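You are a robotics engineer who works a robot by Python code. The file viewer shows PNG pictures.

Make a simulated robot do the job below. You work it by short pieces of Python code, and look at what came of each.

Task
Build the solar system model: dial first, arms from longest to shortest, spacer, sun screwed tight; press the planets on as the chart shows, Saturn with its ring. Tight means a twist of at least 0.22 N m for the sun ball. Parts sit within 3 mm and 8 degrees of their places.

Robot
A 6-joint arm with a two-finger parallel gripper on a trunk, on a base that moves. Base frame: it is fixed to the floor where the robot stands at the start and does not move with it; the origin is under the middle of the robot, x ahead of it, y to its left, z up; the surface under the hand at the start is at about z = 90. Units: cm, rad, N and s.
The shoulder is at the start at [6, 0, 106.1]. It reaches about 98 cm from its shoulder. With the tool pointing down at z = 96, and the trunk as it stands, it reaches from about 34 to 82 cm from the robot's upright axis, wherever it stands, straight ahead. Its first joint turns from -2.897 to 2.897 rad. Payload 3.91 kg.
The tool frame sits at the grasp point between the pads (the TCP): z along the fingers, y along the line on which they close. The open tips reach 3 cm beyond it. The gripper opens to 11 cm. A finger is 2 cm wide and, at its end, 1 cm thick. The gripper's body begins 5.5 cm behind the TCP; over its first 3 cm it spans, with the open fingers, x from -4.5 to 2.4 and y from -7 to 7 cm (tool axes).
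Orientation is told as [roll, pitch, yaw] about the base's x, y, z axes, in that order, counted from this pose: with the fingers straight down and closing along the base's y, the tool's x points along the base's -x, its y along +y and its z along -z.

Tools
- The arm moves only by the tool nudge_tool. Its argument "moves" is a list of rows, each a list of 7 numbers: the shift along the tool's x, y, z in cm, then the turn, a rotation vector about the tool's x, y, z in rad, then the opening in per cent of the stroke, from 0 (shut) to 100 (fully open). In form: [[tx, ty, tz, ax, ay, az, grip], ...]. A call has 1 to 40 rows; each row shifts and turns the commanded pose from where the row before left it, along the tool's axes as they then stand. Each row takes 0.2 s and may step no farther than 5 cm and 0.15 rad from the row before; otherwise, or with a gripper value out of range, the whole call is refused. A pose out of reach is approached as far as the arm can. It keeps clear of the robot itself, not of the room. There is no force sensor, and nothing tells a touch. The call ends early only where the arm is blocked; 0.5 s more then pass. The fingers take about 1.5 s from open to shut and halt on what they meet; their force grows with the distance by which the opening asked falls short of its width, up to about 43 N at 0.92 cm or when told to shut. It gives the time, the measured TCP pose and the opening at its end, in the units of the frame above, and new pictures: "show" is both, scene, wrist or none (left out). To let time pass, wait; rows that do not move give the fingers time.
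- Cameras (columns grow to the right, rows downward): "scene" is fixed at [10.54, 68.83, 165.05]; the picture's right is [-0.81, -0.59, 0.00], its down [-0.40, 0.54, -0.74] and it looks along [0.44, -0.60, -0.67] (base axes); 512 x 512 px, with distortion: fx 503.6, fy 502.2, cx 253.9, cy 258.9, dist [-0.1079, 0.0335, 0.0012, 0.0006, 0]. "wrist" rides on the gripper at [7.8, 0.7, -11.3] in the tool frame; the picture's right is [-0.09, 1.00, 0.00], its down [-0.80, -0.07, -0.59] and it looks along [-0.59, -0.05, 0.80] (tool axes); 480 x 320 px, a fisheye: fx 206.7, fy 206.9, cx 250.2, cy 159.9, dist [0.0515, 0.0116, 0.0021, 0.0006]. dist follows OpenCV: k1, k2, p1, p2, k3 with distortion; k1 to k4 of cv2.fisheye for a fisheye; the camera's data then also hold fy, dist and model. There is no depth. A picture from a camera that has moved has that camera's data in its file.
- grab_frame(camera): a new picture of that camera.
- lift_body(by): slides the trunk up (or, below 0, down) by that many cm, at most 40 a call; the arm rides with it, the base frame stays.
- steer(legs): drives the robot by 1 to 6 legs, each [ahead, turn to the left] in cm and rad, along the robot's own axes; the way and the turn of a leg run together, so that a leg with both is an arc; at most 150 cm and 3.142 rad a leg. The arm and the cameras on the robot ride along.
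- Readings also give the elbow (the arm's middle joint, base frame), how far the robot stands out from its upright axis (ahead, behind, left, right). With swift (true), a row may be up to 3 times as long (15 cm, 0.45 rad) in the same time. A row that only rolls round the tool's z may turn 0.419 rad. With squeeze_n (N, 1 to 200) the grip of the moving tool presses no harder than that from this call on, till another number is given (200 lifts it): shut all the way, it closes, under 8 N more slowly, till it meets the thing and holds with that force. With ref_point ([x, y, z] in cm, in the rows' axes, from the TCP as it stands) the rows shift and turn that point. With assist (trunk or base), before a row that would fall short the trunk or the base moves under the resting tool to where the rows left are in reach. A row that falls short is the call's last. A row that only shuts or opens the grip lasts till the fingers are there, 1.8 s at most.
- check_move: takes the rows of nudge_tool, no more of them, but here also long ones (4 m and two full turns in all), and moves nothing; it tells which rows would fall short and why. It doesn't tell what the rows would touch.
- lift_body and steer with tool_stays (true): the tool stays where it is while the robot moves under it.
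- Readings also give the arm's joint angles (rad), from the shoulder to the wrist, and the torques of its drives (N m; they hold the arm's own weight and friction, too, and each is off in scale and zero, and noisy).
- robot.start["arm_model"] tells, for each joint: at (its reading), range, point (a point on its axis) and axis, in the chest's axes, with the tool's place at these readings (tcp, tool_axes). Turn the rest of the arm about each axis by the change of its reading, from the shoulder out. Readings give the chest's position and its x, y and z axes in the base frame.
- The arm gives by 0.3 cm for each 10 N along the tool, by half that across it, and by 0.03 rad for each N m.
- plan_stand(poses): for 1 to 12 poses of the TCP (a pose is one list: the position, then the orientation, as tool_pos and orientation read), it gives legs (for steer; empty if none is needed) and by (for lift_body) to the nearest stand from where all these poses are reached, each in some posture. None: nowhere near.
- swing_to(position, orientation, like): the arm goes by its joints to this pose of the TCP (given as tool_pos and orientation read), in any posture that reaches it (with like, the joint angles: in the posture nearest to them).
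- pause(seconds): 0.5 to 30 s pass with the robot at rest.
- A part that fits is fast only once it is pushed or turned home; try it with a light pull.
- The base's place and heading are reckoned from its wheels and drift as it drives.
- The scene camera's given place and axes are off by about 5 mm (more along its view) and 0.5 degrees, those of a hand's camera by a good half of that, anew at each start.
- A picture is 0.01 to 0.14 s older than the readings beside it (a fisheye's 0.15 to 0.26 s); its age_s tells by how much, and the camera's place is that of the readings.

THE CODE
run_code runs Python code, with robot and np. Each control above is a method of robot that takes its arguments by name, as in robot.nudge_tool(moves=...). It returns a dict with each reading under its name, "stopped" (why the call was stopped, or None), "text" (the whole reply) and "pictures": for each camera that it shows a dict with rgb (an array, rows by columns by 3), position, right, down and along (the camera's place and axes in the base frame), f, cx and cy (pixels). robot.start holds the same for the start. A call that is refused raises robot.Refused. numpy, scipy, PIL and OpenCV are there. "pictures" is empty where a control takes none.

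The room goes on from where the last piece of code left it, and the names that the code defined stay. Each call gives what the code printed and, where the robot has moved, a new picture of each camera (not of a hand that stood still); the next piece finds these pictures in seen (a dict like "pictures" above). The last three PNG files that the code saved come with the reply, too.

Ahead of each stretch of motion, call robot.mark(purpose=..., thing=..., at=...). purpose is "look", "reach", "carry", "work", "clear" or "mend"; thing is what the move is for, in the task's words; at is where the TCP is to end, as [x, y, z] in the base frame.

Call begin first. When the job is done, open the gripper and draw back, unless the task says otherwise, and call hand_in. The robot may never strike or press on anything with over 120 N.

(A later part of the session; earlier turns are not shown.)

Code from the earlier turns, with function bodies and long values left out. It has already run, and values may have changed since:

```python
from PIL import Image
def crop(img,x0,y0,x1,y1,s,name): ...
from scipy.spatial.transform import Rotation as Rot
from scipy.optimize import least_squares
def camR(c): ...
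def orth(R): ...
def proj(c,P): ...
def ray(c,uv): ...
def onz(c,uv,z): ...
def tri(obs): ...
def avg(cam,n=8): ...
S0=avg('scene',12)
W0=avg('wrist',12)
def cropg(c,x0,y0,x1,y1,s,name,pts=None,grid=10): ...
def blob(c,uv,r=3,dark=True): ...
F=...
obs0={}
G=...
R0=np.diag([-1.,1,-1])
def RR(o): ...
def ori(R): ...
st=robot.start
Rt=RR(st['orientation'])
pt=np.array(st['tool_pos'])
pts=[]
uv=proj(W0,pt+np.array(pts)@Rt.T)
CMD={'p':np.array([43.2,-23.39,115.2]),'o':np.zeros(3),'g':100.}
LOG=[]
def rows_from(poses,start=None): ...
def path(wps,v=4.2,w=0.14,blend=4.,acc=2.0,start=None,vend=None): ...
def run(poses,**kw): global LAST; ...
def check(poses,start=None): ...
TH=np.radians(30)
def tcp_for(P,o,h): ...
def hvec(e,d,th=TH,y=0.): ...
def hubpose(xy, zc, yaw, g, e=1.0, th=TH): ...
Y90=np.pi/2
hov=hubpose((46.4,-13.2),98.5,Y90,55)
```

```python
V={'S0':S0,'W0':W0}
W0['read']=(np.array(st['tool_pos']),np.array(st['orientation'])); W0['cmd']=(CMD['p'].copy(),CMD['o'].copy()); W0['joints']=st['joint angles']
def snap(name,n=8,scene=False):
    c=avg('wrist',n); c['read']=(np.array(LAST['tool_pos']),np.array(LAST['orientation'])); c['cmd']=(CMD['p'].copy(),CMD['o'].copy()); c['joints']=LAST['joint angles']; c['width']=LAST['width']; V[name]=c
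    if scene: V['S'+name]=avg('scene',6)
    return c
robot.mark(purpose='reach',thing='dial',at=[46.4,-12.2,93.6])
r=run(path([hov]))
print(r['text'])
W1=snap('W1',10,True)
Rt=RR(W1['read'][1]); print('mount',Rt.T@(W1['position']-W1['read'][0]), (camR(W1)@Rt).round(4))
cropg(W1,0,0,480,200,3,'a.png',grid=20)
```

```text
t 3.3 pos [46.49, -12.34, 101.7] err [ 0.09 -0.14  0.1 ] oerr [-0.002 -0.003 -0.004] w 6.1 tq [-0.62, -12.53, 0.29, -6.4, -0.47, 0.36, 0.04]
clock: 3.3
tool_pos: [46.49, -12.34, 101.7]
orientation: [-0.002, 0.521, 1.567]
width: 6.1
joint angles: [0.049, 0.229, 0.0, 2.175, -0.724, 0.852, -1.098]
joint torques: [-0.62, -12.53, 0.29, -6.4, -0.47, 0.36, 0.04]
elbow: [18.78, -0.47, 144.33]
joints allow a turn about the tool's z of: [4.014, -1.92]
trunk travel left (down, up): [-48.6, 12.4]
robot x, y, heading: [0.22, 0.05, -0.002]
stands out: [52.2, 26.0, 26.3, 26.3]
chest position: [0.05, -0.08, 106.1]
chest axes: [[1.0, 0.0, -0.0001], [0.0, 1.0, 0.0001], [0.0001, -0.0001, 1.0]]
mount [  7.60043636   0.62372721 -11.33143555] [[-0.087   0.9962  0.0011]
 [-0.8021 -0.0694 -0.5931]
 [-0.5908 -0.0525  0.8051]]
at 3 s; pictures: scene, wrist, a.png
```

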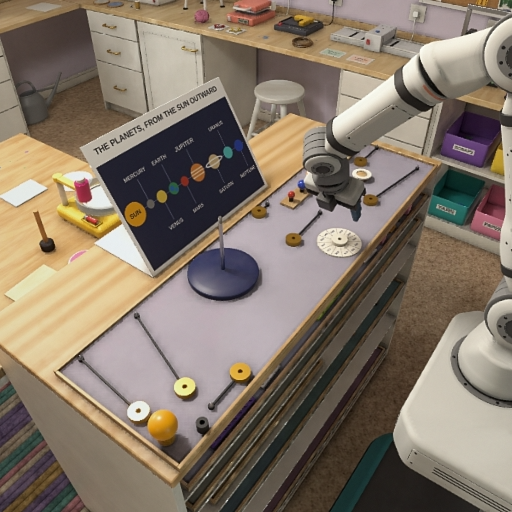

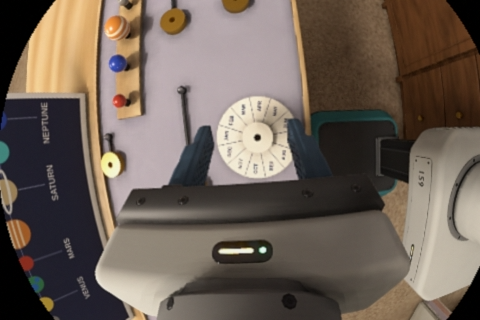

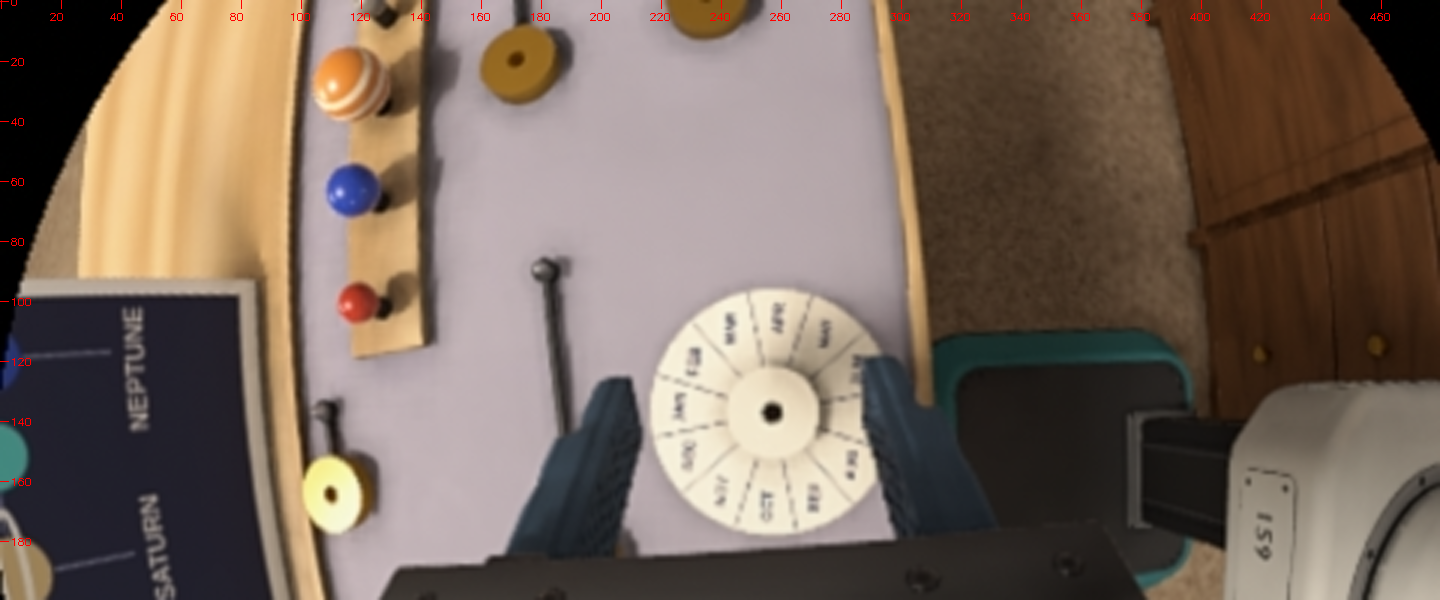

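```python
from scipy.ndimage import map_coordinates, gaussian_filter
def samp(c,uv):
    im=c['rgbf']
    return np.stack([map_coordinates(im[:,:,k],[uv[...,1],uv[...,0]],order=3,mode='nearest',prefilter=True) for k in range(3)],-1)
def edges(c,uv,nrm,rng=2.5,fn=None):
    ts=np.arange(-rng-1,rng+1.01,.125); P=uv[:,None,:]+nrm[:,None,:]*ts[None,:,None]
    I=samp(c,P)
    if fn is None: g=np.linalg.norm(I[:,8:]-I[:,:-8],axis=2)
    else:
        J=fn(I); g=np.clip(J[:,:-8]-J[:,8:],0,None)
    tm=ts[4:-4]; out=[];st_=[]
    for gi in g:
        k=np.argmax(gi)
        if k==0 or k==len(gi)-1: out.append(np.nan); st_.append(0); continue
        a=k
        while a>0 and gi[a-1]>.6*gi[k] and gi[a-1]<=gi[a]: a-=1
        b=k
        while b<len(gi)-1 and gi[b+1]>.6*gi[k] and gi[b+1]<=gi[b]: b+=1
        w=gi[a:b+1]-.6*gi[k]; out.append((w*tm[a:b+1]).sum()/w.sum()); st_.append(gi[k])
    out=np.array(out); return uv+nrm*out[:,None],np.array(st_)
def cone_pts(c,d,al,ang):
    a=np.cross(d,orth(camR(c))[0]); a/=np.linalg.norm(a); a=-a if a@camR(c)[1]<0 else a; b=np.cross(a,d); b=-b if b@camR(c)[0]<0 else b
    return proj(c,c['position']+10*(np.cos(al)*d+np.sin(al)*(np.outer(np.cos(ang),b)+np.outer(np.sin(ang),a))))
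def fitball(c,uv,rpx,arcs=((0,360),),rng=2.,fn=None,mins=12):
    d=ray(c,uv)[0]; al=rpx/c['f']; ang=np.radians(np.concatenate([np.arange(a,b,6) for a,b in arcs]))
    for it in range(3):
        p=cone_pts(c,d,al,ang); n=cone_pts(c,d,al*1.05,ang)-p; n/=np.linalg.norm(n,axis=1)[:,None]
        e,s=edges(c,p,n,rng if it==0 else 1.3,fn); ok=(s>mins)&np.isfinite(e[:,0]); rs=ray(c,e[ok])
        u0=proj(c,c['position']+d)[0]
        f=lambda x:(np.arccos(np.clip(rs@ray(c,x[:2])[0],-1,1))*c['f']-x[2])
        o=least_squares(f,np.r_[u0,al*c['f']],loss='cauchy',f_scale=.25); d=ray(c,o.x[:2])[0]; al=o.x[2]/c['f']
    return o.x[:2],al,e[ok],np.median(abs(o.fun))
for nm,c,L in (('W1',W1,{'mars':((119,100.3),6.5),'nep':((117.3,63),8.5),'jup':((116.8,27.5),12)}),('W0',W0,{'mars':((276.2,168.6),3.7),'nep':((252.8,171.3),5),'jup':((229,174.8),7),'earth':((185.3,175.3),4.3)}),('S0',S0,{'mars':((291,194),3.5),'nep':((301.8,183.9),4.5),'jup':((312.2,173.7),6.3),'earth':((331,159.2),3.8),'sun':((162.4,424.5),15)})):
    for k,(u,rp) in L.items():
        uv,al,e,res=fitball(c,u,rp); print(nm,k,uv.round(2),round(al*c['f'],2),len(e),round(res,2)); c.setdefault('lm',{})[k]=uv; c.setdefault('al',{})[k]=al
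for k in obs0: S0['lm'][k]=obs0[k][0]; W0['lm'][k]=obs0[k][1]
for k,u,r_ in (('dial',(257,137.2),4),('B',(171.5,19.5),3),('C',(110,164.3),3)):
    W1['lm'][k]=blob(W1,u,r_); print(k,W1['lm'][k])
cropg(W1,190,85,320,190,9,'a.png'); cropg(W1,90,0,200,185,6,'b.png',np.array(list(W1['lm'].values())))
```

```text
W1 mars [119.08 100.52] 6.05 56 0.08
W1 nep [117.15  63.01] 7.73 60 0.06
W1 jup [117.    27.85] 10.8 47 0.17
W0 mars [276.13 168.52] 3.89 56 0.14
W0 nep [252.79 171.41] 5.29 57 0.06
W0 jup [229.24 174.3 ] 7.56 52 0.28
W0 earth [185.18 175.38] 4.45 58 0.14
S0 mars [290.98 194.25] 3.49 57 0.05
S0 nep [301.87 184.15] 4.48 59 0.08
S0 jup [312.01 172.62] 5.38 53 0.28
S0 earth [331.12 160.08] 3.46 50 0.16
S0 sun [162.37 424.65] 14.18 60 0.17
dial [257.06565864 137.10049954]
B [171.59332401  19.37425279]
C [109.75090486 164.36027302]
at 3 s; pictures: a.png, b.png
```

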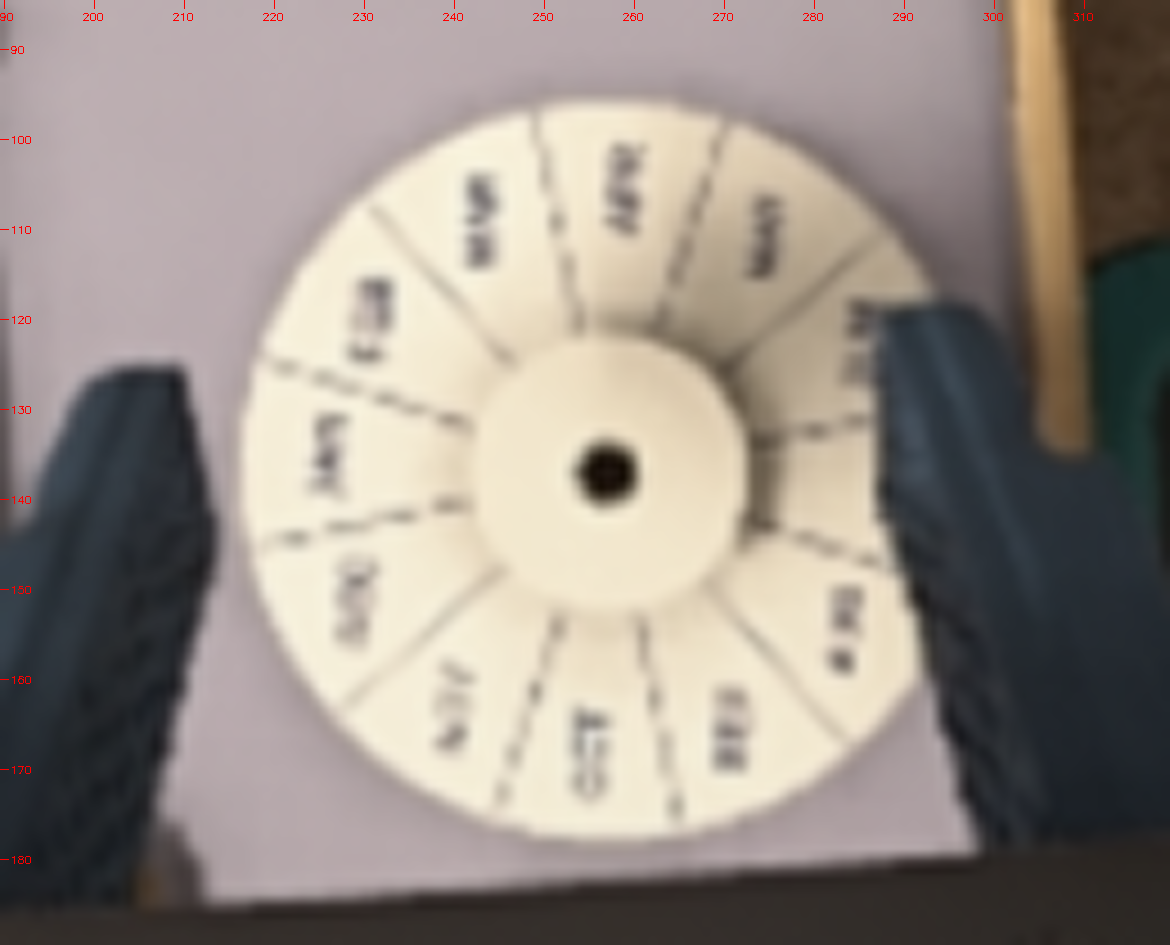

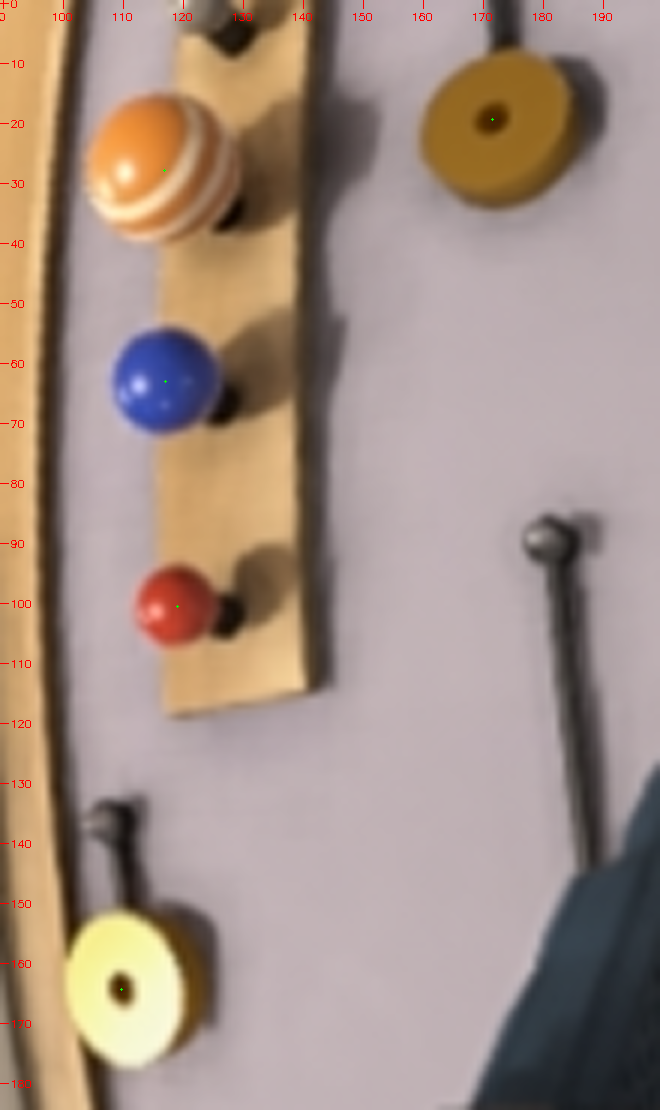

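```python
def nominal():
    ws=[c for k,c in V.items() if c['model']=='fisheye' and 'read' in c]
    t=np.mean([RR(c['read'][1]).T@(c['position']-c['read'][0]) for c in ws],0)
    M=orth(np.mean([camR(c)@RR(c['read'][1]) for c in ws],0))
    t=np.clip(t,[7.75,.65,-11.35],[7.85,.75,-11.25])
    return t,M
def toolpose(c,nom=None):
    t,M=nom or NOM
    Rc=orth(camR(c)).T@M; pc=c['position']-Rc@t
    R=orth(WC*Rc+(1-WC)*RR(c['read'][1])); return WC*pc+(1-WC)*c['read'][0],R
WC=.5
NOM=nominal()
def mkcam(c,p,R):
    d={k:c[k] for k in('f','fy','cx','cy','dist','model','rgb','rgbf') if k in c}; d['position']=p; d['right'],d['down'],d['along']=R; return d
def wcam(c,p,R,m): return mkcam(c,p+R@(NOM[0]+m[:3]),Rot.from_rotvec(m[3:6]).as_matrix()@NOM[1]@R.T)
def scam(c,s): return mkcam(c,c['position']+s[:3],Rot.from_rotvec(s[3:6]).as_matrix()@orth(camR(c)))
CAL={'m':np.zeros(6),'s':np.zeros(6),'L':{},'dp':{}}
FING=[('W0',(182,128),1,-1,10.99),('W0',(187.5,146.5),-1,-1,10.99),('W0',(317,117),1,1,10.99),('W0',(315,137),-1,1,10.99),
      ('W1',(210,125.3),1,-1,6.08),('W1',(213.8,144),-1,-1,6.08),('W1',(286.6,119),1,1,6.08),('W1',(287,139.5),-1,1,6.08)]
SAMEZ=[['A','B','C','D','E','F','G','H']]
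def BA(verbose=True,sp=.05,sr=.001):
    global NOM
    NOM=nominal()
    views=[k for k,c in V.items() if c.get('lm')]; wv=[k for k in views if V[k]['model']=='fisheye']
    cnt={}
    for k in views:
        for l in V[k]['lm']: cnt.setdefault(l,[]).append(k)
    Ls=[l for l in cnt if len(cnt[l])>=2 and any(k in wv for k in cnt[l])]
    TP={k:toolpose(V[k]) for k in wv}
    L0=[CAL['L'][l] if l in CAL['L'] else tri([(V[k],V[k]['lm'][l]) for k in cnt[l]])[0] for l in Ls]
    x0=np.r_[CAL['m'],CAL['s'],1.,3.,0.,np.zeros(6*len(wv)),np.ravel(L0)]
    def cams(x):
        C={}
        for i,k in enumerate(wv):
            d=x[15+6*i:21+6*i]; C[k]=wcam(V[k],TP[k][0]+d[:3],Rot.from_rotvec(d[3:]).as_matrix()@TP[k][1],x[:6])
        for k in views:
            if k not in wv: C[k]=scam(V[k],x[6:12])
        return C
    def res(x,rep=False):
        C=cams(x); L=dict(zip(Ls,x[15+6*len(wv):].reshape(-1,3))); r=[]
        for k in views:
            ls=[l for l in V[k]['lm'] if l in L]
            if not ls: continue
            e=proj(C[k],[L[l] for l in ls])-np.array([V[k]['lm'][l] for l in ls])
            if rep: print(k,{l:tuple(map(float,x_.round(2))) for l,x_ in zip(ls,e) if rep==2 or abs(x_).max()>.4},'rms',np.sqrt((e**2).mean()).round(2))
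            z=(e/.2).ravel(); r.append(np.sign(z)*np.sqrt(4*np.log1p(z*z/4)))
        ct=wcam(W0,np.zeros(3),np.eye(3),x[:6])
        e=proj(ct,[[sx*x[12],sy*(w/2+x[14]),x[13]] for _,_,sx,sy,w in FING])-np.array([f[1] for f in FING]); r.append((e/.5).ravel())
        if rep: print('fing',e.round(1).tolist())
        r+=[x[:3]/.3,x[3:6]/.005,x[6:9]/.6,x[9:12]/.009,[(x[12]-1)/.1,(x[13]-3)/.06,x[14]/.08]]
        d=x[15:15+6*len(wv)].reshape(-1,6); r+=[(d[:,:3]/sp).ravel(),(d[:,3:]/sr).ravel()]
        for g in SAMEZ:
            z=np.array([L[l][2] for l in g if l in L])
            if len(z)>1: r.append((z-z.mean())/.03)
        return np.concatenate(r)
    o=least_squares(res,x0,x_scale='jac'); x=o.x; sd=np.sqrt(np.diag(np.linalg.inv(o.jac.T@o.jac)))
    CAL['m']=x[:6]; CAL['s']=x[6:12]; CAL['L'].update(dict(zip(Ls,x[15+6*len(wv):].reshape(-1,3)))); CAL['dp']={k:x[15+6*i:21+6*i] for i,k in enumerate(wv)}
    if verbose:
        res(x,verbose); print('cost',round(o.cost,1),'m',x[:6].round(4),sd[:6].round(4),'\ns',x[6:12].round(4),'fing',x[12:15].round(2))
        print('dp',{k:v[:3].round(2).tolist() for k,v in CAL['dp'].items()})
        for l,s_ in zip(Ls,sd[15+6*len(wv):].reshape(-1,3)): print(l,CAL['L'][l].round(2),s_.round(2))
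def C(k):
    c=V[k] if isinstance(k,str) else k
    if c['model']!='fisheye': return scam(c,CAL['s'])
    p,R=TPose(k); return wcam(c,p,R,CAL['m'])
def TPose(k):
    c=V[k] if isinstance(k,str) else k
    p,R=toolpose(c); d=CAL['dp'].get(k,np.zeros(6)) if isinstance(k,str) else np.zeros(6)
    return p+d[:3],Rot.from_rotvec(d[3:]).as_matrix()@R
for c in (S0,W0):
    c['lm'].pop('jup',None); c['lm'].pop('earth',None)
BA(2)
```

```text
S0 {'mars': (0.05, 0.11), 'nep': (-0.03, -0.09), 'dial': (0.04, -0.05), 'A': (-0.11, 0.0), 'B': (0.03, 0.1), 'C': (0.02, -0.05), 'D': (-0.0, -0.01)} rms 0.06
W0 {'mars': (0.03, 0.18), 'nep': (-0.03, -0.08), 'dial': (-0.09, -0.05), 'A': (-0.04, -0.07), 'B': (0.03, -0.06), 'C': (-0.02, 0.19), 'D': (0.01, -0.01)} rms 0.08
W1 {'mars': (0.03, -0.02), 'nep': (-0.0, 0.03), 'dial': (-0.03, 0.08), 'B': (-0.08, -0.05), 'C': (0.11, 0.03)} rms 0.06
fing [[-0.3, -0.1], [-0.3, 0.1], [-0.0, 0.3], [0.2, 0.1], [0.2, -0.4], [0.6, 0.2], [0.2, -0.1], [-0.3, -0.6]]
cost 9.9 m [ 0.3431  0.1468 -0.3951  0.0047  0.0014  0.0008] [0.0829 0.0415 0.1206 0.0023 0.0022 0.0023] 
s [ 0.0444 -0.7993 -0.3127  0.0068 -0.0031 -0.0048] fing [0.92 2.98 0.02]
dp {'W0': [-0.01, -0.04, 0.01], 'W1': [0.01, 0.04, -0.01]}
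mars [ 63.14 -19.57  93.05] [0.12 0.07 0.18]
nep [ 63.14 -24.56  93.37] [0.13 0.08 0.19]
dial [ 46.04 -13.17  91.71] [0.06 0.05 0.17]
A [ 47.41 -31.79  91.52] [0.08 0.09 0.18]
B [ 56.03 -30.03  91.52] [0.1  0.08 0.18]
C [ 67.02 -11.34  91.51] [0.14 0.08 0.18]
D [42.72 28.27 91.51] [0.14 0.2  0.18]
at 3 s; pictures: none, as the robot has not moved
```

```python
def circ(P,r,ang): return np.array(P)+r*np.stack([np.cos(ang),np.sin(ang),0*ang],1)
def circ_edges(c,P,r,arcs,rng=2.,fn=None,mins=12,step=5):
    ang=np.radians(np.concatenate([np.arange(a,b,step) for a,b in arcs])); p=proj(c,circ(P,r,ang)); t=proj(c,circ(P,r,ang+.01))-p
    n=np.stack([t[:,1],-t[:,0]],1); n/=np.linalg.norm(n,axis=1)[:,None]; n*=np.sign(((p-proj(c,P))*n).sum(1))[:,None]
    H,Wd=c['rgb'].shape[:2]; ins=(p[:,0]>3)&(p[:,0]<Wd-4)&(p[:,1]>3)&(p[:,1]<H-4)
    e,s=edges(c,p,n,rng,fn); ok=(s>mins)&np.isfinite(e[:,0])&ins; return e[ok]
def fitcirc(obs,P,r,fix=(),rng=2.,fn=None,mins=12):
    x=np.r_[P,r].astype(float); free=[i for i in range(4) if i not in fix]
    for it in range(3):
        E=[(c,circ_edges(c,x[:3],x[3],arcs,rng if it==0 else 1.3,fn,mins)) for c,arcs in obs]
        def f(y):
            z=x.copy(); z[free]=y
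            return np.concatenate([(np.linalg.norm(onz(c,e,z[2])[:,:2]-z[:2],axis=1)-z[3])*c['f']/np.linalg.norm(z[:3]-c['position']) for c,e in E if len(e)])
        o=least_squares(f,x[free],loss='cauchy',f_scale=.25); x[free]=o.x
    return x,[e for c,e in E],round(float(np.median(abs(o.fun))),2)
cS,c0,c1=C('S0'),C('W0'),C('W1'); ALL=((0,360),)
x,E,res=fitcirc([(cS,ALL),(c0,ALL),(c1,((-130,130),))],[46.04,-13.17,90.6],4.75); print('disc',x.round(2),res)
x,E,res=fitcirc([(c1,ALL)],CAL['L']['dial'],1.75,fix=(2,),mins=6); print('dialhub',x.round(2),res)
x,E,res=fitcirc([(c1,ALL)],CAL['L']['dial'],.42,fix=(2,)); print('dialhole',x.round(2),res)
# hub top (far side) and bottom (near side)
for k in 'ABD':
    P=CAL['L'][k]; obs=[];obs2=[]
    for c in ([cS,c1] if k=='B' else [cS]):
        a=np.degrees(np.arctan2(*(c['position']-P)[1::-1])); obs.append((c,((a+100,a+260),))); obs2.append((c,((a-60,a+60),)))
    x,E,res=fitcirc(obs,P,1.75,fix=(0,1,2)); x2,E2,res2=fitcirc(obs2,P-[0,0,1.2],x[3],fix=(0,1,3)); print(k,x.round(2),res,x2.round(2),res2)
for k in ('shafttop','shaftbot','Atip','Btip','Ctip','Etip','Ftip','Gtip'):
    P,e=tri([(cS,np.array(G[k][0])),(c0,np.array(G[k][1]))]); print(k,P.round(2),e)
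print(tri([(cS,np.array(G['Etip'][0])),(c0,np.array(G['Etip'][1])),(c1,np.array([181.5,89.5]))]))
```

```text
disc [ 46.04 -13.17  90.83   5.  ] 0.09
dialhub [ 46.02 -13.18  91.71   1.79] 0.1
dialhole [ 46.03 -13.17  91.71   0.38] 0.06
A [ 47.41 -31.79  91.52   1.84] 0.18 [ 47.41 -31.79  90.52   1.84] 0.08
B [ 56.03 -30.03  91.52   1.78] 0.11 [ 56.03 -30.03  90.4    1.78] 0.14
D [42.72 28.27 91.51  1.76] 0.11 [42.72 28.27 90.34  1.76] 0.42
shafttop [ 60.74  10.23 105.69] [array([0.49, 0.79]), array([0.02, 0.93])]
shaftbot [60.7  10.32 92.3 ] [array([0.24, 0.28]), array([0.01, 0.33])]
Atip [ 43.62 -53.43  90.96] [array([0.12, 0.03]), array([0.09, 0.14])]
Btip [ 56.4  -35.97  90.73] [array([0.05, 0.04]), array([0.01, 0.08])]
Ctip [ 67.3  -15.23  90.85] [array([0.09, 0.13]), array([0.  , 0.16])]
Etip [ 55.02 -19.97  90.82] [array([0.05, 0.05]), array([0.01, 0.08])]
Ftip [67.01 29.45 90.69] [array([0.36, 0.45]), array([0.01, 0.39])]
Gtip [67.79 42.88 90.66] [array([0.42, 0.53]), array([0.02, 0.39])]
(array([ 55.05514388, -20.01035706,  90.80942723]), [array([ 0.  , -0.05]), array([-0.19,  0.23]), array([0.41, 0.35])])
at 3 s; pictures: none, as the robot has not moved
```

```python
def bias(k):
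    p,R=TPose(k); c=V[k]; return p-c['cmd'][0],(ori(R)-c['cmd'][1]+np.pi)%(2*np.pi)-np.pi
print(bias('W0'),bias('W1'))
b,bo=bias('W1')
q=hubpose(CAL['L']['dial'][:2],91.6,Y90,48); q[:3]-=b
run(path([q],v=3))
W2=snap('W2',10,True); print(bias('W2'))
c=C('W2'); 
pr={l:proj(c,P)[0] for l,P in CAL['L'].items()}; print({l:p.round(1) for l,p in pr.items()})
cropg(W2,0,0,480,200,3,'a.png',np.array(list(pr.values())),grid=20); cropg(W2,180,70,320,190,8,'b.png',np.array(list(pr.values())))
```

```text
(array([0.01391297, 0.03015867, 0.03320087]), array([ 0.00012763, -0.00072399, -0.00162928])) (array([ 0.12386633, -0.04340185,  0.04391467]), array([-0.00189277, -0.00211823, -0.003046  ]))
t 5.0 pos [45.84, -12.09, 94.56] err [-0.07  0.04 -0.09] oerr [-0.001 -0.001 -0.005] w 5.29 tq [-0.03, -14.88, 0.5, -5.37, -0.26, 0.5, -0.02]
(array([-0.08178679,  0.04028954, -0.05125088]), array([-0.00091313, -0.0001647 , -0.00490373]))
{'mars': array([73. , 92.1]), 'nep': array([72.3, 45.5]), 'dial': array([247.3, 136.9]), 'A': array([219.6, -41.6]), 'B': array([140.3, -10.8]), 'C': array([ 68. , 172.4]), 'D': array([288.6, 394.3])}
at 5 s; pictures: scene, wrist, a.png, b.png
```

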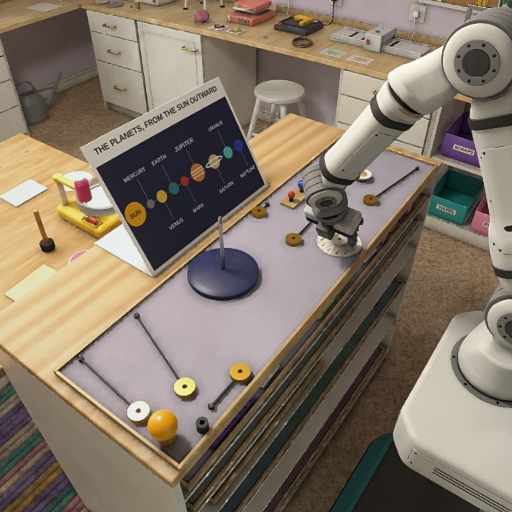

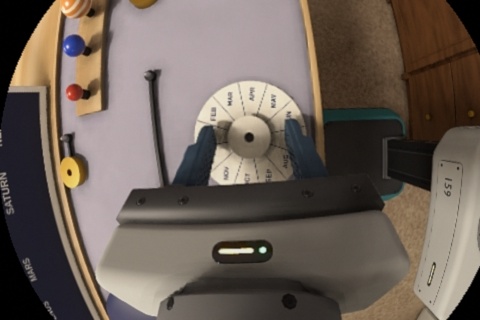

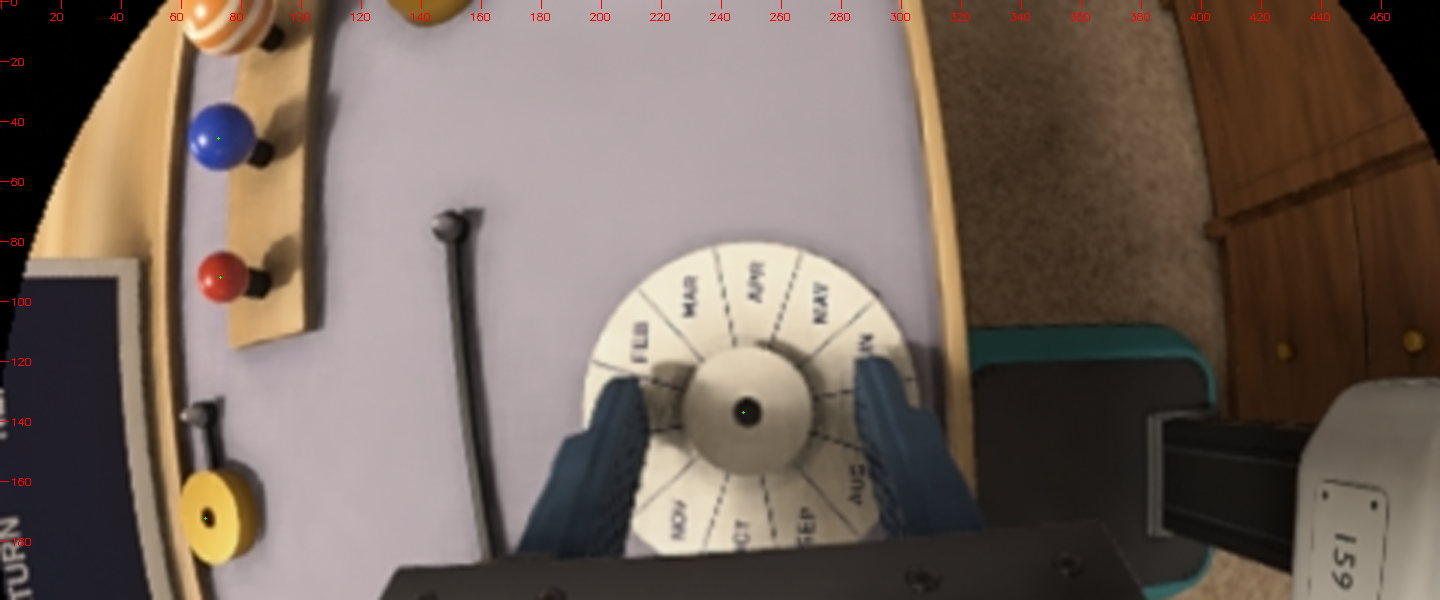

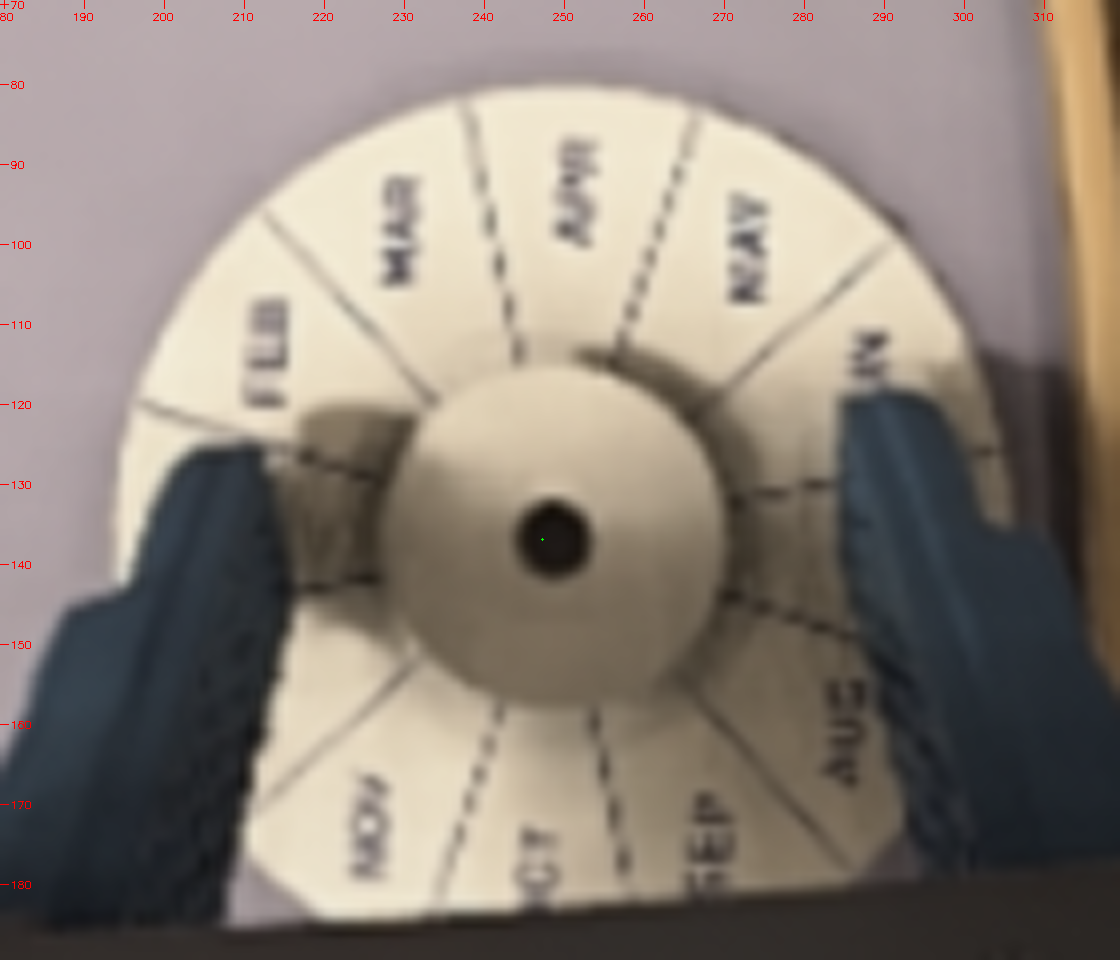

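```python
def hole(k,P,r=.39,arcs=ALL,fn=None,rng=2.5,mins=10):
    c=C(k); x,E,res=fitcirc([(c,arcs)],P,r,fix=(2,),rng=rng,fn=fn,mins=mins); return proj(c,x[:3])[0],x,res,len(E[0])
RAD={'mars':.9,'nep':1.25,'jup':1.75,'earth':1.1,'mer':.75,'ven':1.1,'ura':1.25,'sat':1.5,'sun':2.5}
def ball(k,l,P=None,store=True,**kw):
    c=C(k); P=CAL['L'][l] if P is None else P; d=np.linalg.norm(P-c['position'])
    uv,al,e,res=fitball(c,proj(c,P)[0],RAD[l]/d*c['f'],**kw); print(k,l,uv.round(2),'d',(uv-proj(c,P)[0]).round(2),'r',round(np.sin(al)*d,3),len(e),round(res,2))
    if store: V[k].setdefault('lm',{})[l]=uv; V[k].setdefault('al',{})[l]=al
    return uv,al
ball('W2','mars');ball('W2','nep')
W2['lm']['dial']=blob(W2,(248.6,136.8),6); W2['lm']['C']=blob(W2,(68.7,172.3),3); print(W2['lm'])
FING+=[('W2',(212.6,125),1,-1,5.28),('W2',(216.5,143.8),-1,-1,5.28),('W2',(284.5,119.3),1,1,5.28),('W2',(284.7,139.5),-1,1,5.28)]
BA(2)
cS,c0,c1,c2=[C(k) for k in('S0','W0','W1','W2')]
x,E,res=fitcirc([(cS,ALL),(c0,ALL),(c1,((-130,130),)),(c2,((-160,-10),))],[46.04,-13.17,90.8],5); print('disc',x.round(2),res)
print(hole('W2',CAL['L']['dial'],1.8,mins=6),hole('W2',CAL['L']['dial']))
print([bias(k) for k in('W0','W1','W2')])
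for k in('W0','W1','W2'):
    c=V[k]; t,M=NOM; Rc=orth(camR(c)).T@M; print(k,(c['position']-Rc@t).round(2),c['read'][0],TPose(k)[0].round(2),c['cmd'][0].round(2))
```

```text
W2 mars [74.1  91.93] d [ 1.06 -0.21] r 0.867 56 0.09
W2 nep [73.56 45.28] d [ 1.3  -0.25] r 1.163 58 0.08
{'mars': array([74.10405472, 91.92987312]), 'nep': array([73.55608831, 45.27793175]), 'dial': array([248.70172274, 137.18210647]), 'C': array([ 68.95014101, 172.20076701])}
S0 {'mars': (0.05, 0.05), 'nep': (-0.03, -0.06), 'dial': (0.03, -0.02), 'A': (-0.06, -0.01), 'B': (0.03, 0.11), 'C': (-0.03, -0.06), 'D': (0.01, -0.01)} rms 0.05
W0 {'mars': (0.01, 0.2), 'nep': (-0.08, -0.12), 'dial': (-0.07, 0.0), 'A': (-0.02, -0.04), 'B': (0.05, -0.04), 'C': (-0.08, 0.16), 'D': (0.03, 0.01)} rms 0.09
W1 {'mars': (0.03, -0.03), 'nep': (0.06, -0.01), 'dial': (0.01, 0.16), 'B': (-0.07, -0.06), 'C': (0.15, 0.02)} rms 0.08
W2 {'mars': (0.02, 0.03), 'nep': (-0.08, 0.04), 'dial': (-0.01, -0.06), 'C': (0.0, 0.02)} rms 0.04
fing [[-0.6, 0.1], [-0.6, 0.1], [0.3, 0.4], [0.5, 0.1], [-0.8, -0.2], [-0.4, 0.3], [1.3, -0.1], [0.7, -0.7], [1.4, -0.4], [1.4, 0.2], [-1.5, -0.1], [-1.6, -0.4]]
cost 42.2 m [ 5.593e-01  1.479e-01 -7.175e-01  6.600e-03  7.000e-04  7.000e-04] [0.0762 0.037  0.1118 0.0021 0.002  0.0021] 
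s [-0.1591 -0.585  -0.12    0.0049 -0.003  -0.0055] fing [0.94 2.98 0.18]
dp {'W0': [0.02, -0.05, 0.02], 'W1': [-0.06, 0.05, -0.03], 'W2': [0.04, 0.01, 0.01]}
mars [ 63.07 -19.56  93.37] [0.1  0.06 0.15]
nep [ 63.08 -24.57  93.66] [0.1  0.07 0.15]
dial [ 45.95 -13.13  91.98] [0.04 0.04 0.15]
A [ 47.31 -31.79  91.81] [0.07 0.07 0.15]
B [ 55.95 -30.03  91.81] [0.08 0.07 0.15]
C [ 66.98 -11.31  91.81] [0.11 0.07 0.15]
D [42.61 28.38 91.81] [0.12 0.18 0.15]
disc [ 45.96 -13.14  91.1    5.02] 0.09
(array([248.61646839, 136.82939873]), array([ 45.95476137, -13.15724109,  91.979348  ,   1.7984112 ]), 0.1, 70) (array([248.73509415, 136.94762588]), array([ 45.94567782, -13.14664076,  91.979348  ,   0.39916901]), 0.08, 72)
[(array([0.04162284, 0.01285251, 0.03751783]), array([ 4.69200810e-05, -1.03637274e-03, -1.94173144e-03])), (array([ 0.06563959, -0.03400083,  0.0250021 ]), array([-0.00149848, -0.00234245, -0.0031423 ])), (array([-0.04237517,  0.04781344, -0.03649429]), array([-0.00107947, -0.00019846, -0.00439885]))]
W0 [ 43.22 -23.3  115.27] [ 43.22 -23.35 115.17] [ 43.24 -23.38 115.24] [ 43.2  -23.39 115.2 ]
W1 [ 46.55 -12.23 101.61] [ 46.49 -12.34 101.7 ] [ 46.47 -12.23 101.62] [ 46.4 -12.2 101.6]
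W2 [ 45.83 -12.08  94.65] [ 45.84 -12.09  94.56] [ 45.87 -12.08  94.62] [ 45.91 -12.13  94.65]
at 5 s; pictures: none, as the robot has not moved
```

```python
r=robot.grab_frame(camera='wrist'); print(r['text'], r['pictures']['wrist']['age_s'], W2['age_s'],W2['noise'],W1['noise'])
c=avg('wrist',6)
print(c['position'],W2['position'])
a=cropg(c,190,100,310,170,8,None); b=cropg(W2,190,100,310,170,8,None); Image.fromarray(np.vstack([a,b])).save('a.png')
```

```text
taken 0.211 0.211 5.481471360874244 4.155587278225973
[ 45.13 -13.11 108.35] [ 45.13 -13.11 108.35]
at 5 s; pictures: a.png
```

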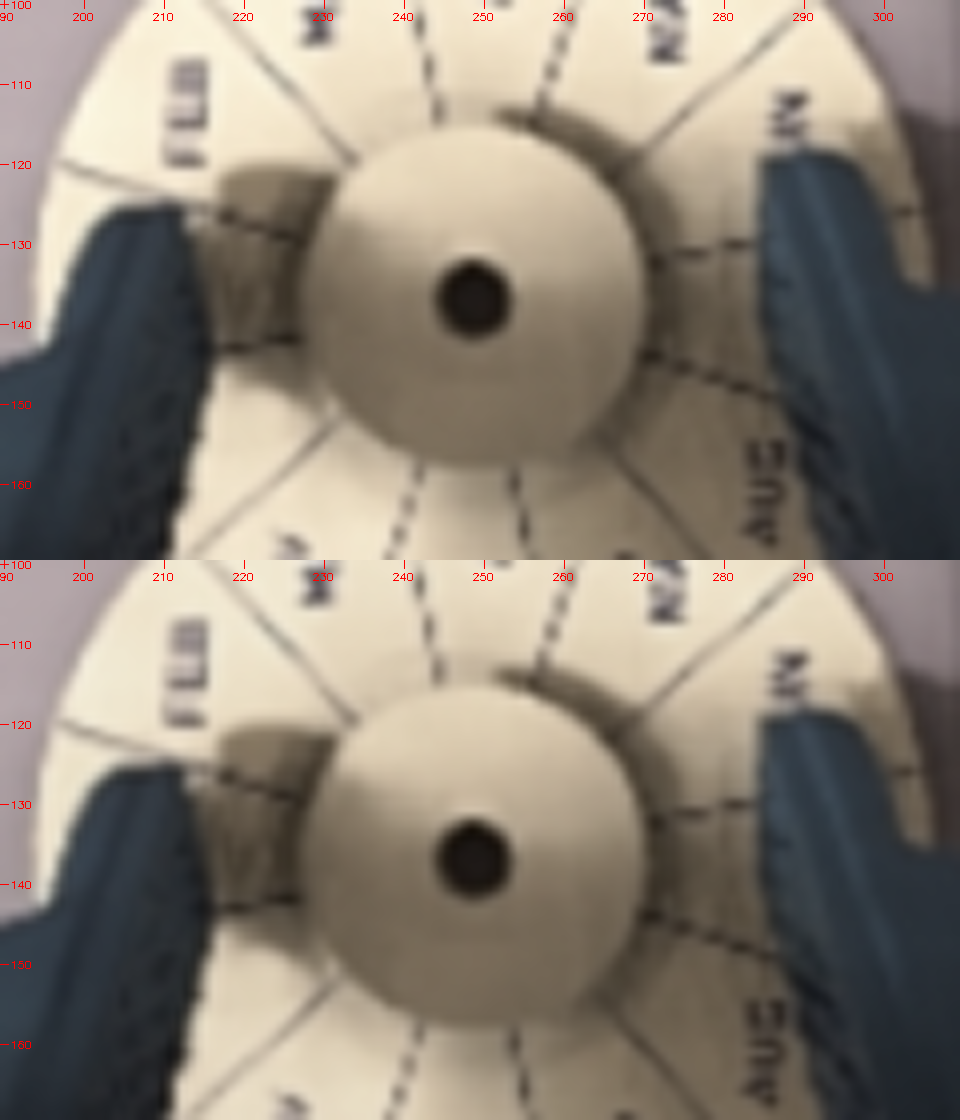

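```python
LAST=robot.pause(seconds=0.5); print(LAST['tool_pos'],LAST['orientation'],LAST['width'],LAST['clock'])
W2old=W2
W2=snap('W2',10); print(W2['position'],W2old['position'])
a=cropg(W2,190,100,310,170,8,None); b=cropg(W2old,190,100,310,170,8,None); Image.fromarray(np.vstack([a,b])).save('a.png')
W2['lm']={'dial':blob(W2,(248.6,136.8),6),'C':blob(W2,(68.7,172.3),3)}; ball('W2','mars');ball('W2','nep'); print(W2['lm'],W2old['lm'])
```

```text
[45.84, -12.1, 94.57] [-0.001, 0.523, 1.566] 5.29 5.6
[ 45.14 -13.12 108.36] [ 45.13 -13.11 108.35]
W2 mars [74.2  91.88] d [-0.02 -0.17] r 0.869 56 0.09
W2 nep [73.72 45.22] d [ 0.15 -0.19] r 1.161 58 0.08
{'dial': array([248.69336625, 136.99777131]), 'C': array([ 69.0430786 , 172.03611914]), 'mars': array([74.20218887, 91.87964221]), 'nep': array([73.71517827, 45.22355165])} {'mars': array([74.10405472, 91.92987312]), 'nep': array([73.55608831, 45.27793175]), 'dial': array([248.70172274, 137.18210647]), 'C': array([ 68.95014101, 172.20076701])}
at 6 s; pictures: scene, wrist, a.png
```

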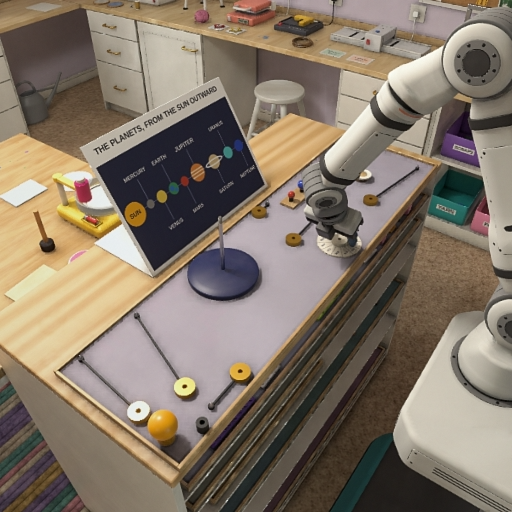

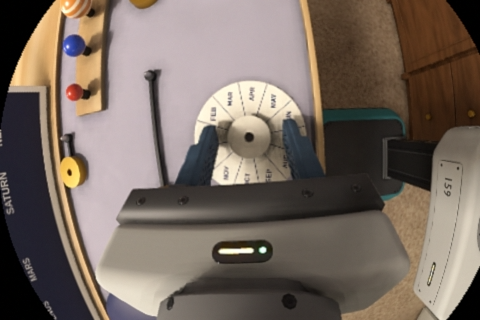

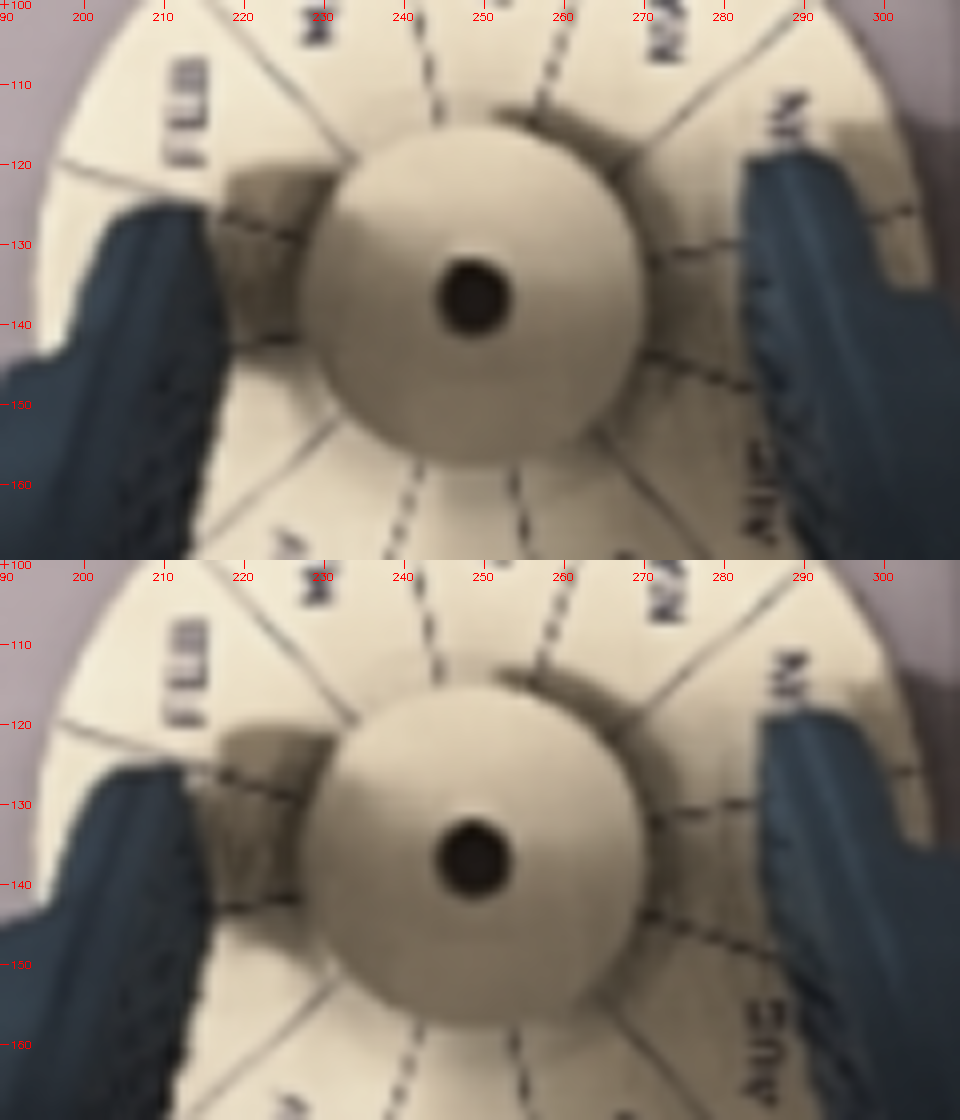

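```python
FING[-4:]=[('W2',(215,125),1,-1,5.28),('W2',(218.6,143.6),-1,-1,5.28),('W2',(282.1,119.3),1,1,5.28),('W2',(282.4,139.7),-1,1,5.28)]
BA(1)
cS,c0,c1,c2=[C(k) for k in('S0','W0','W1','W2')]
x,E,res=fitcirc([(cS,ALL),(c0,ALL),(c1,((-130,130),)),(c2,((-160,-10),))],[46.04,-13.17,90.8],5); print('disc',x.round(2),res)
print(hole('W2',CAL['L']['dial'],1.8,mins=6),hole('W2',CAL['L']['dial']))
print([bias(k) for k in('W0','W1','W2')])
p,R=TPose('W2'); h=R.T@(CAL['L']['dial']-p); print('dial in tool',h.round(2),'e',h@hvec(1,0),'d',h@hvec(0,1)); print('low corner',(p+R@[-.92,0,2.98]).round(2))
_path=path
def path(wps,**kw):
    # the opening changes in single steps (at the start of each leg), never as a ramp
    s=kw.get('start') or CMD; gs=[s['g']]+[w[6] for w in wps]
    w2=[np.r_[w[:6],i+1] for i,w in enumerate(wps)]; kw['start']=dict(s,g=0.)
    P=_path(w2,**kw); P[:,6]=[gs[int(np.clip(np.ceil(x-1e-6),1,len(wps)))] for x in P[:,6]]
    return P
def cur(): return np.r_[CMD['p'],CMD['o'],CMD['g']]
def grip(g,**kw):
    q=cur(); q[6]=g; return run([q],**kw)
def withg(q,g): q=np.array(q,float); q[6]=g; return q
def up(q,dz,g=None):
    q=np.array(q,float); q[2]+=dz
    if g is not None: q[6]=g
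    return q
```

```text
S0 {} rms 0.05
W0 {} rms 0.09
W1 {} rms 0.07
W2 {} rms 0.04
fing [[-0.3, 0.0], [-0.3, 0.1], [0.0, 0.4], [0.2, 0.2], [0.2, -0.3], [0.5, 0.3], [0.4, -0.0], [-0.1, -0.6], [-0.0, -0.4], [0.2, 0.3], [-0.1, -0.0], [-0.3, -0.5]]
cost 13.4 m [ 0.37    0.1442 -0.4615  0.0042  0.0013  0.0015] [0.0746 0.0362 0.1109 0.0021 0.002  0.0021] 
s [-0.0474 -0.7463 -0.3231  0.0062 -0.0031 -0.0045] fing [0.92 2.98 0.04]
dp {'W0': [-0.01, -0.04, 0.02], 'W1': [-0.04, 0.04, -0.04], 'W2': [0.05, 0.0, 0.02]}
mars [ 63.09 -19.57  93.09] [0.1  0.06 0.15]
nep [ 63.11 -24.58  93.39] [0.1  0.07 0.15]
dial [ 45.98 -13.16  91.74] [0.04 0.04 0.15]
A [ 47.37 -31.81  91.54] [0.07 0.07 0.15]
B [ 55.99 -30.04  91.54] [0.08 0.07 0.15]
C [ 66.98 -11.34  91.53] [0.11 0.07 0.15]
D [42.65 28.29 91.54] [0.12 0.18 0.15]
disc [ 46.   -13.17  90.85   5.  ] 0.1
(array([248.5366254 , 136.66001535]), array([ 45.99285048, -13.18891981,  91.73790288,   1.79118651]), 0.13, 70) (array([248.74962838, 136.74395633]), array([ 45.97574225, -13.18057992,  91.73790288,   0.39293125]), 0.11, 72)
[(array([0.01026926, 0.02206572, 0.03570298]), array([ 1.96789703e-05, -8.15652719e-04, -1.75208633e-03])), (array([ 0.0786681 , -0.03964495,  0.0210421 ]), array([-0.00155755, -0.00236555, -0.00318098])), (array([-0.02328896,  0.03692909, -0.01931789]), array([-0.0011678 , -0.0002406 , -0.00447651]))]
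dial in tool [-0.52 -0.1   3.05] e 1.0764384776983054 d 2.896780330762085
low corner [ 45.89 -12.78  91.59]
at 6 s; pictures: none, as the robot has not moved
```

```python
q=cur(); q[0]+=.08; q[2]-=.57
run(np.vstack([path([q],v=1.),[withg(q,0)]]),squeeze_n=30)
W3=snap('W3',8)
print(hole('W3',CAL['L']['dial']),hole('W3',CAL['L']['dial'],1.8,mins=6,arcs=((-150,-30),(30,150))),bias('W3'))
cropg(W3,180,70,320,190,8,'b.png')
cS,c0=C('S0'),C('W0')
T={'A':((416.7,167.8),(104.7,98.7)),'B':((345.8,181.3),(195.8,142)),'C':((266.8,204),(293.8,175)),'E':((319.6,212.5),(272.3,130)),'F':((136.5,315.3),None),'G':((80.7,358.3),None),'D':((211,405.5),None),'H':(None,(116.3,155))}
HUB={k:CAL['L'][k].copy() for k in 'ABCD'}
for k,u in {'F':(184.3,385.8),'G':(137.9,410),'E':(293,237.4),'H':(360.3,159.6)}.items():
    S0['lm'][k]=blob(S0,u,3 if k in 'FG' else 2); HUB[k]=onz(cS,S0['lm'][k],91.54)[0]
TIP={k:(onz(cS,s,90.85)[0] if s else onz(c0,w,90.85)[0]) for k,(s,w) in T.items()}
for k in 'ABCDEFGH':
    d=TIP[k]-HUB[k]; print(k,HUB[k].round(2),TIP[k].round(2),'L',np.hypot(*d[:2]).round(2),'dir',np.degrees(np.arctan2(d[1],d[0])).round(1))
```

```text
t 7.6 pos [45.94, -12.15, 94.18] err [-0.05 -0.02  0.1 ] oerr [ 0.001  0.003 -0.001] w 3.43 tq [-0.32, -12.92, 0.41, -4.59, -0.19, 0.07, 0.1]
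(array([249.65297406, 136.83383755]), array([ 45.92924601, -13.19058931,  91.73790288,   0.39309518]), 0.12, 72) (array([249.55625439, 137.02568205]), array([ 45.93826143, -13.17568498,  91.73790288,   1.79655501]), 0.13, 46) (array([-0.05359544,  0.02237416,  0.14240328]), array([ 0.00064618,  0.00283184, -0.00157378]))
A [ 47.37 -31.81  91.54] [ 43.69 -53.69  90.85] L 22.19 dir -99.5
B [ 55.99 -30.04  91.54] [ 56.33 -35.87  90.85] L 5.84 dir -86.7
C [ 66.98 -11.34  91.53] [ 67.33 -15.29  90.85] L 3.97 dir -85.0
D [42.65 28.29 91.54] [42.57 36.26 90.85] L 7.98 dir 90.6
E [54.68 -7.51 91.54] [ 54.99 -19.98  90.85] L 12.47 dir -88.6
F [48.35 36.35 91.54] [66.97 29.5  90.85] L 19.84 dir -20.2
G [51.34 44.41 91.54] [67.74 42.93 90.85] L 16.46 dir -5.2
H [ 57.82 -46.96  91.54] [ 57.62 -57.33  90.85] L 10.37 dir -91.1
at 8 s; pictures: scene, wrist, b.png
```

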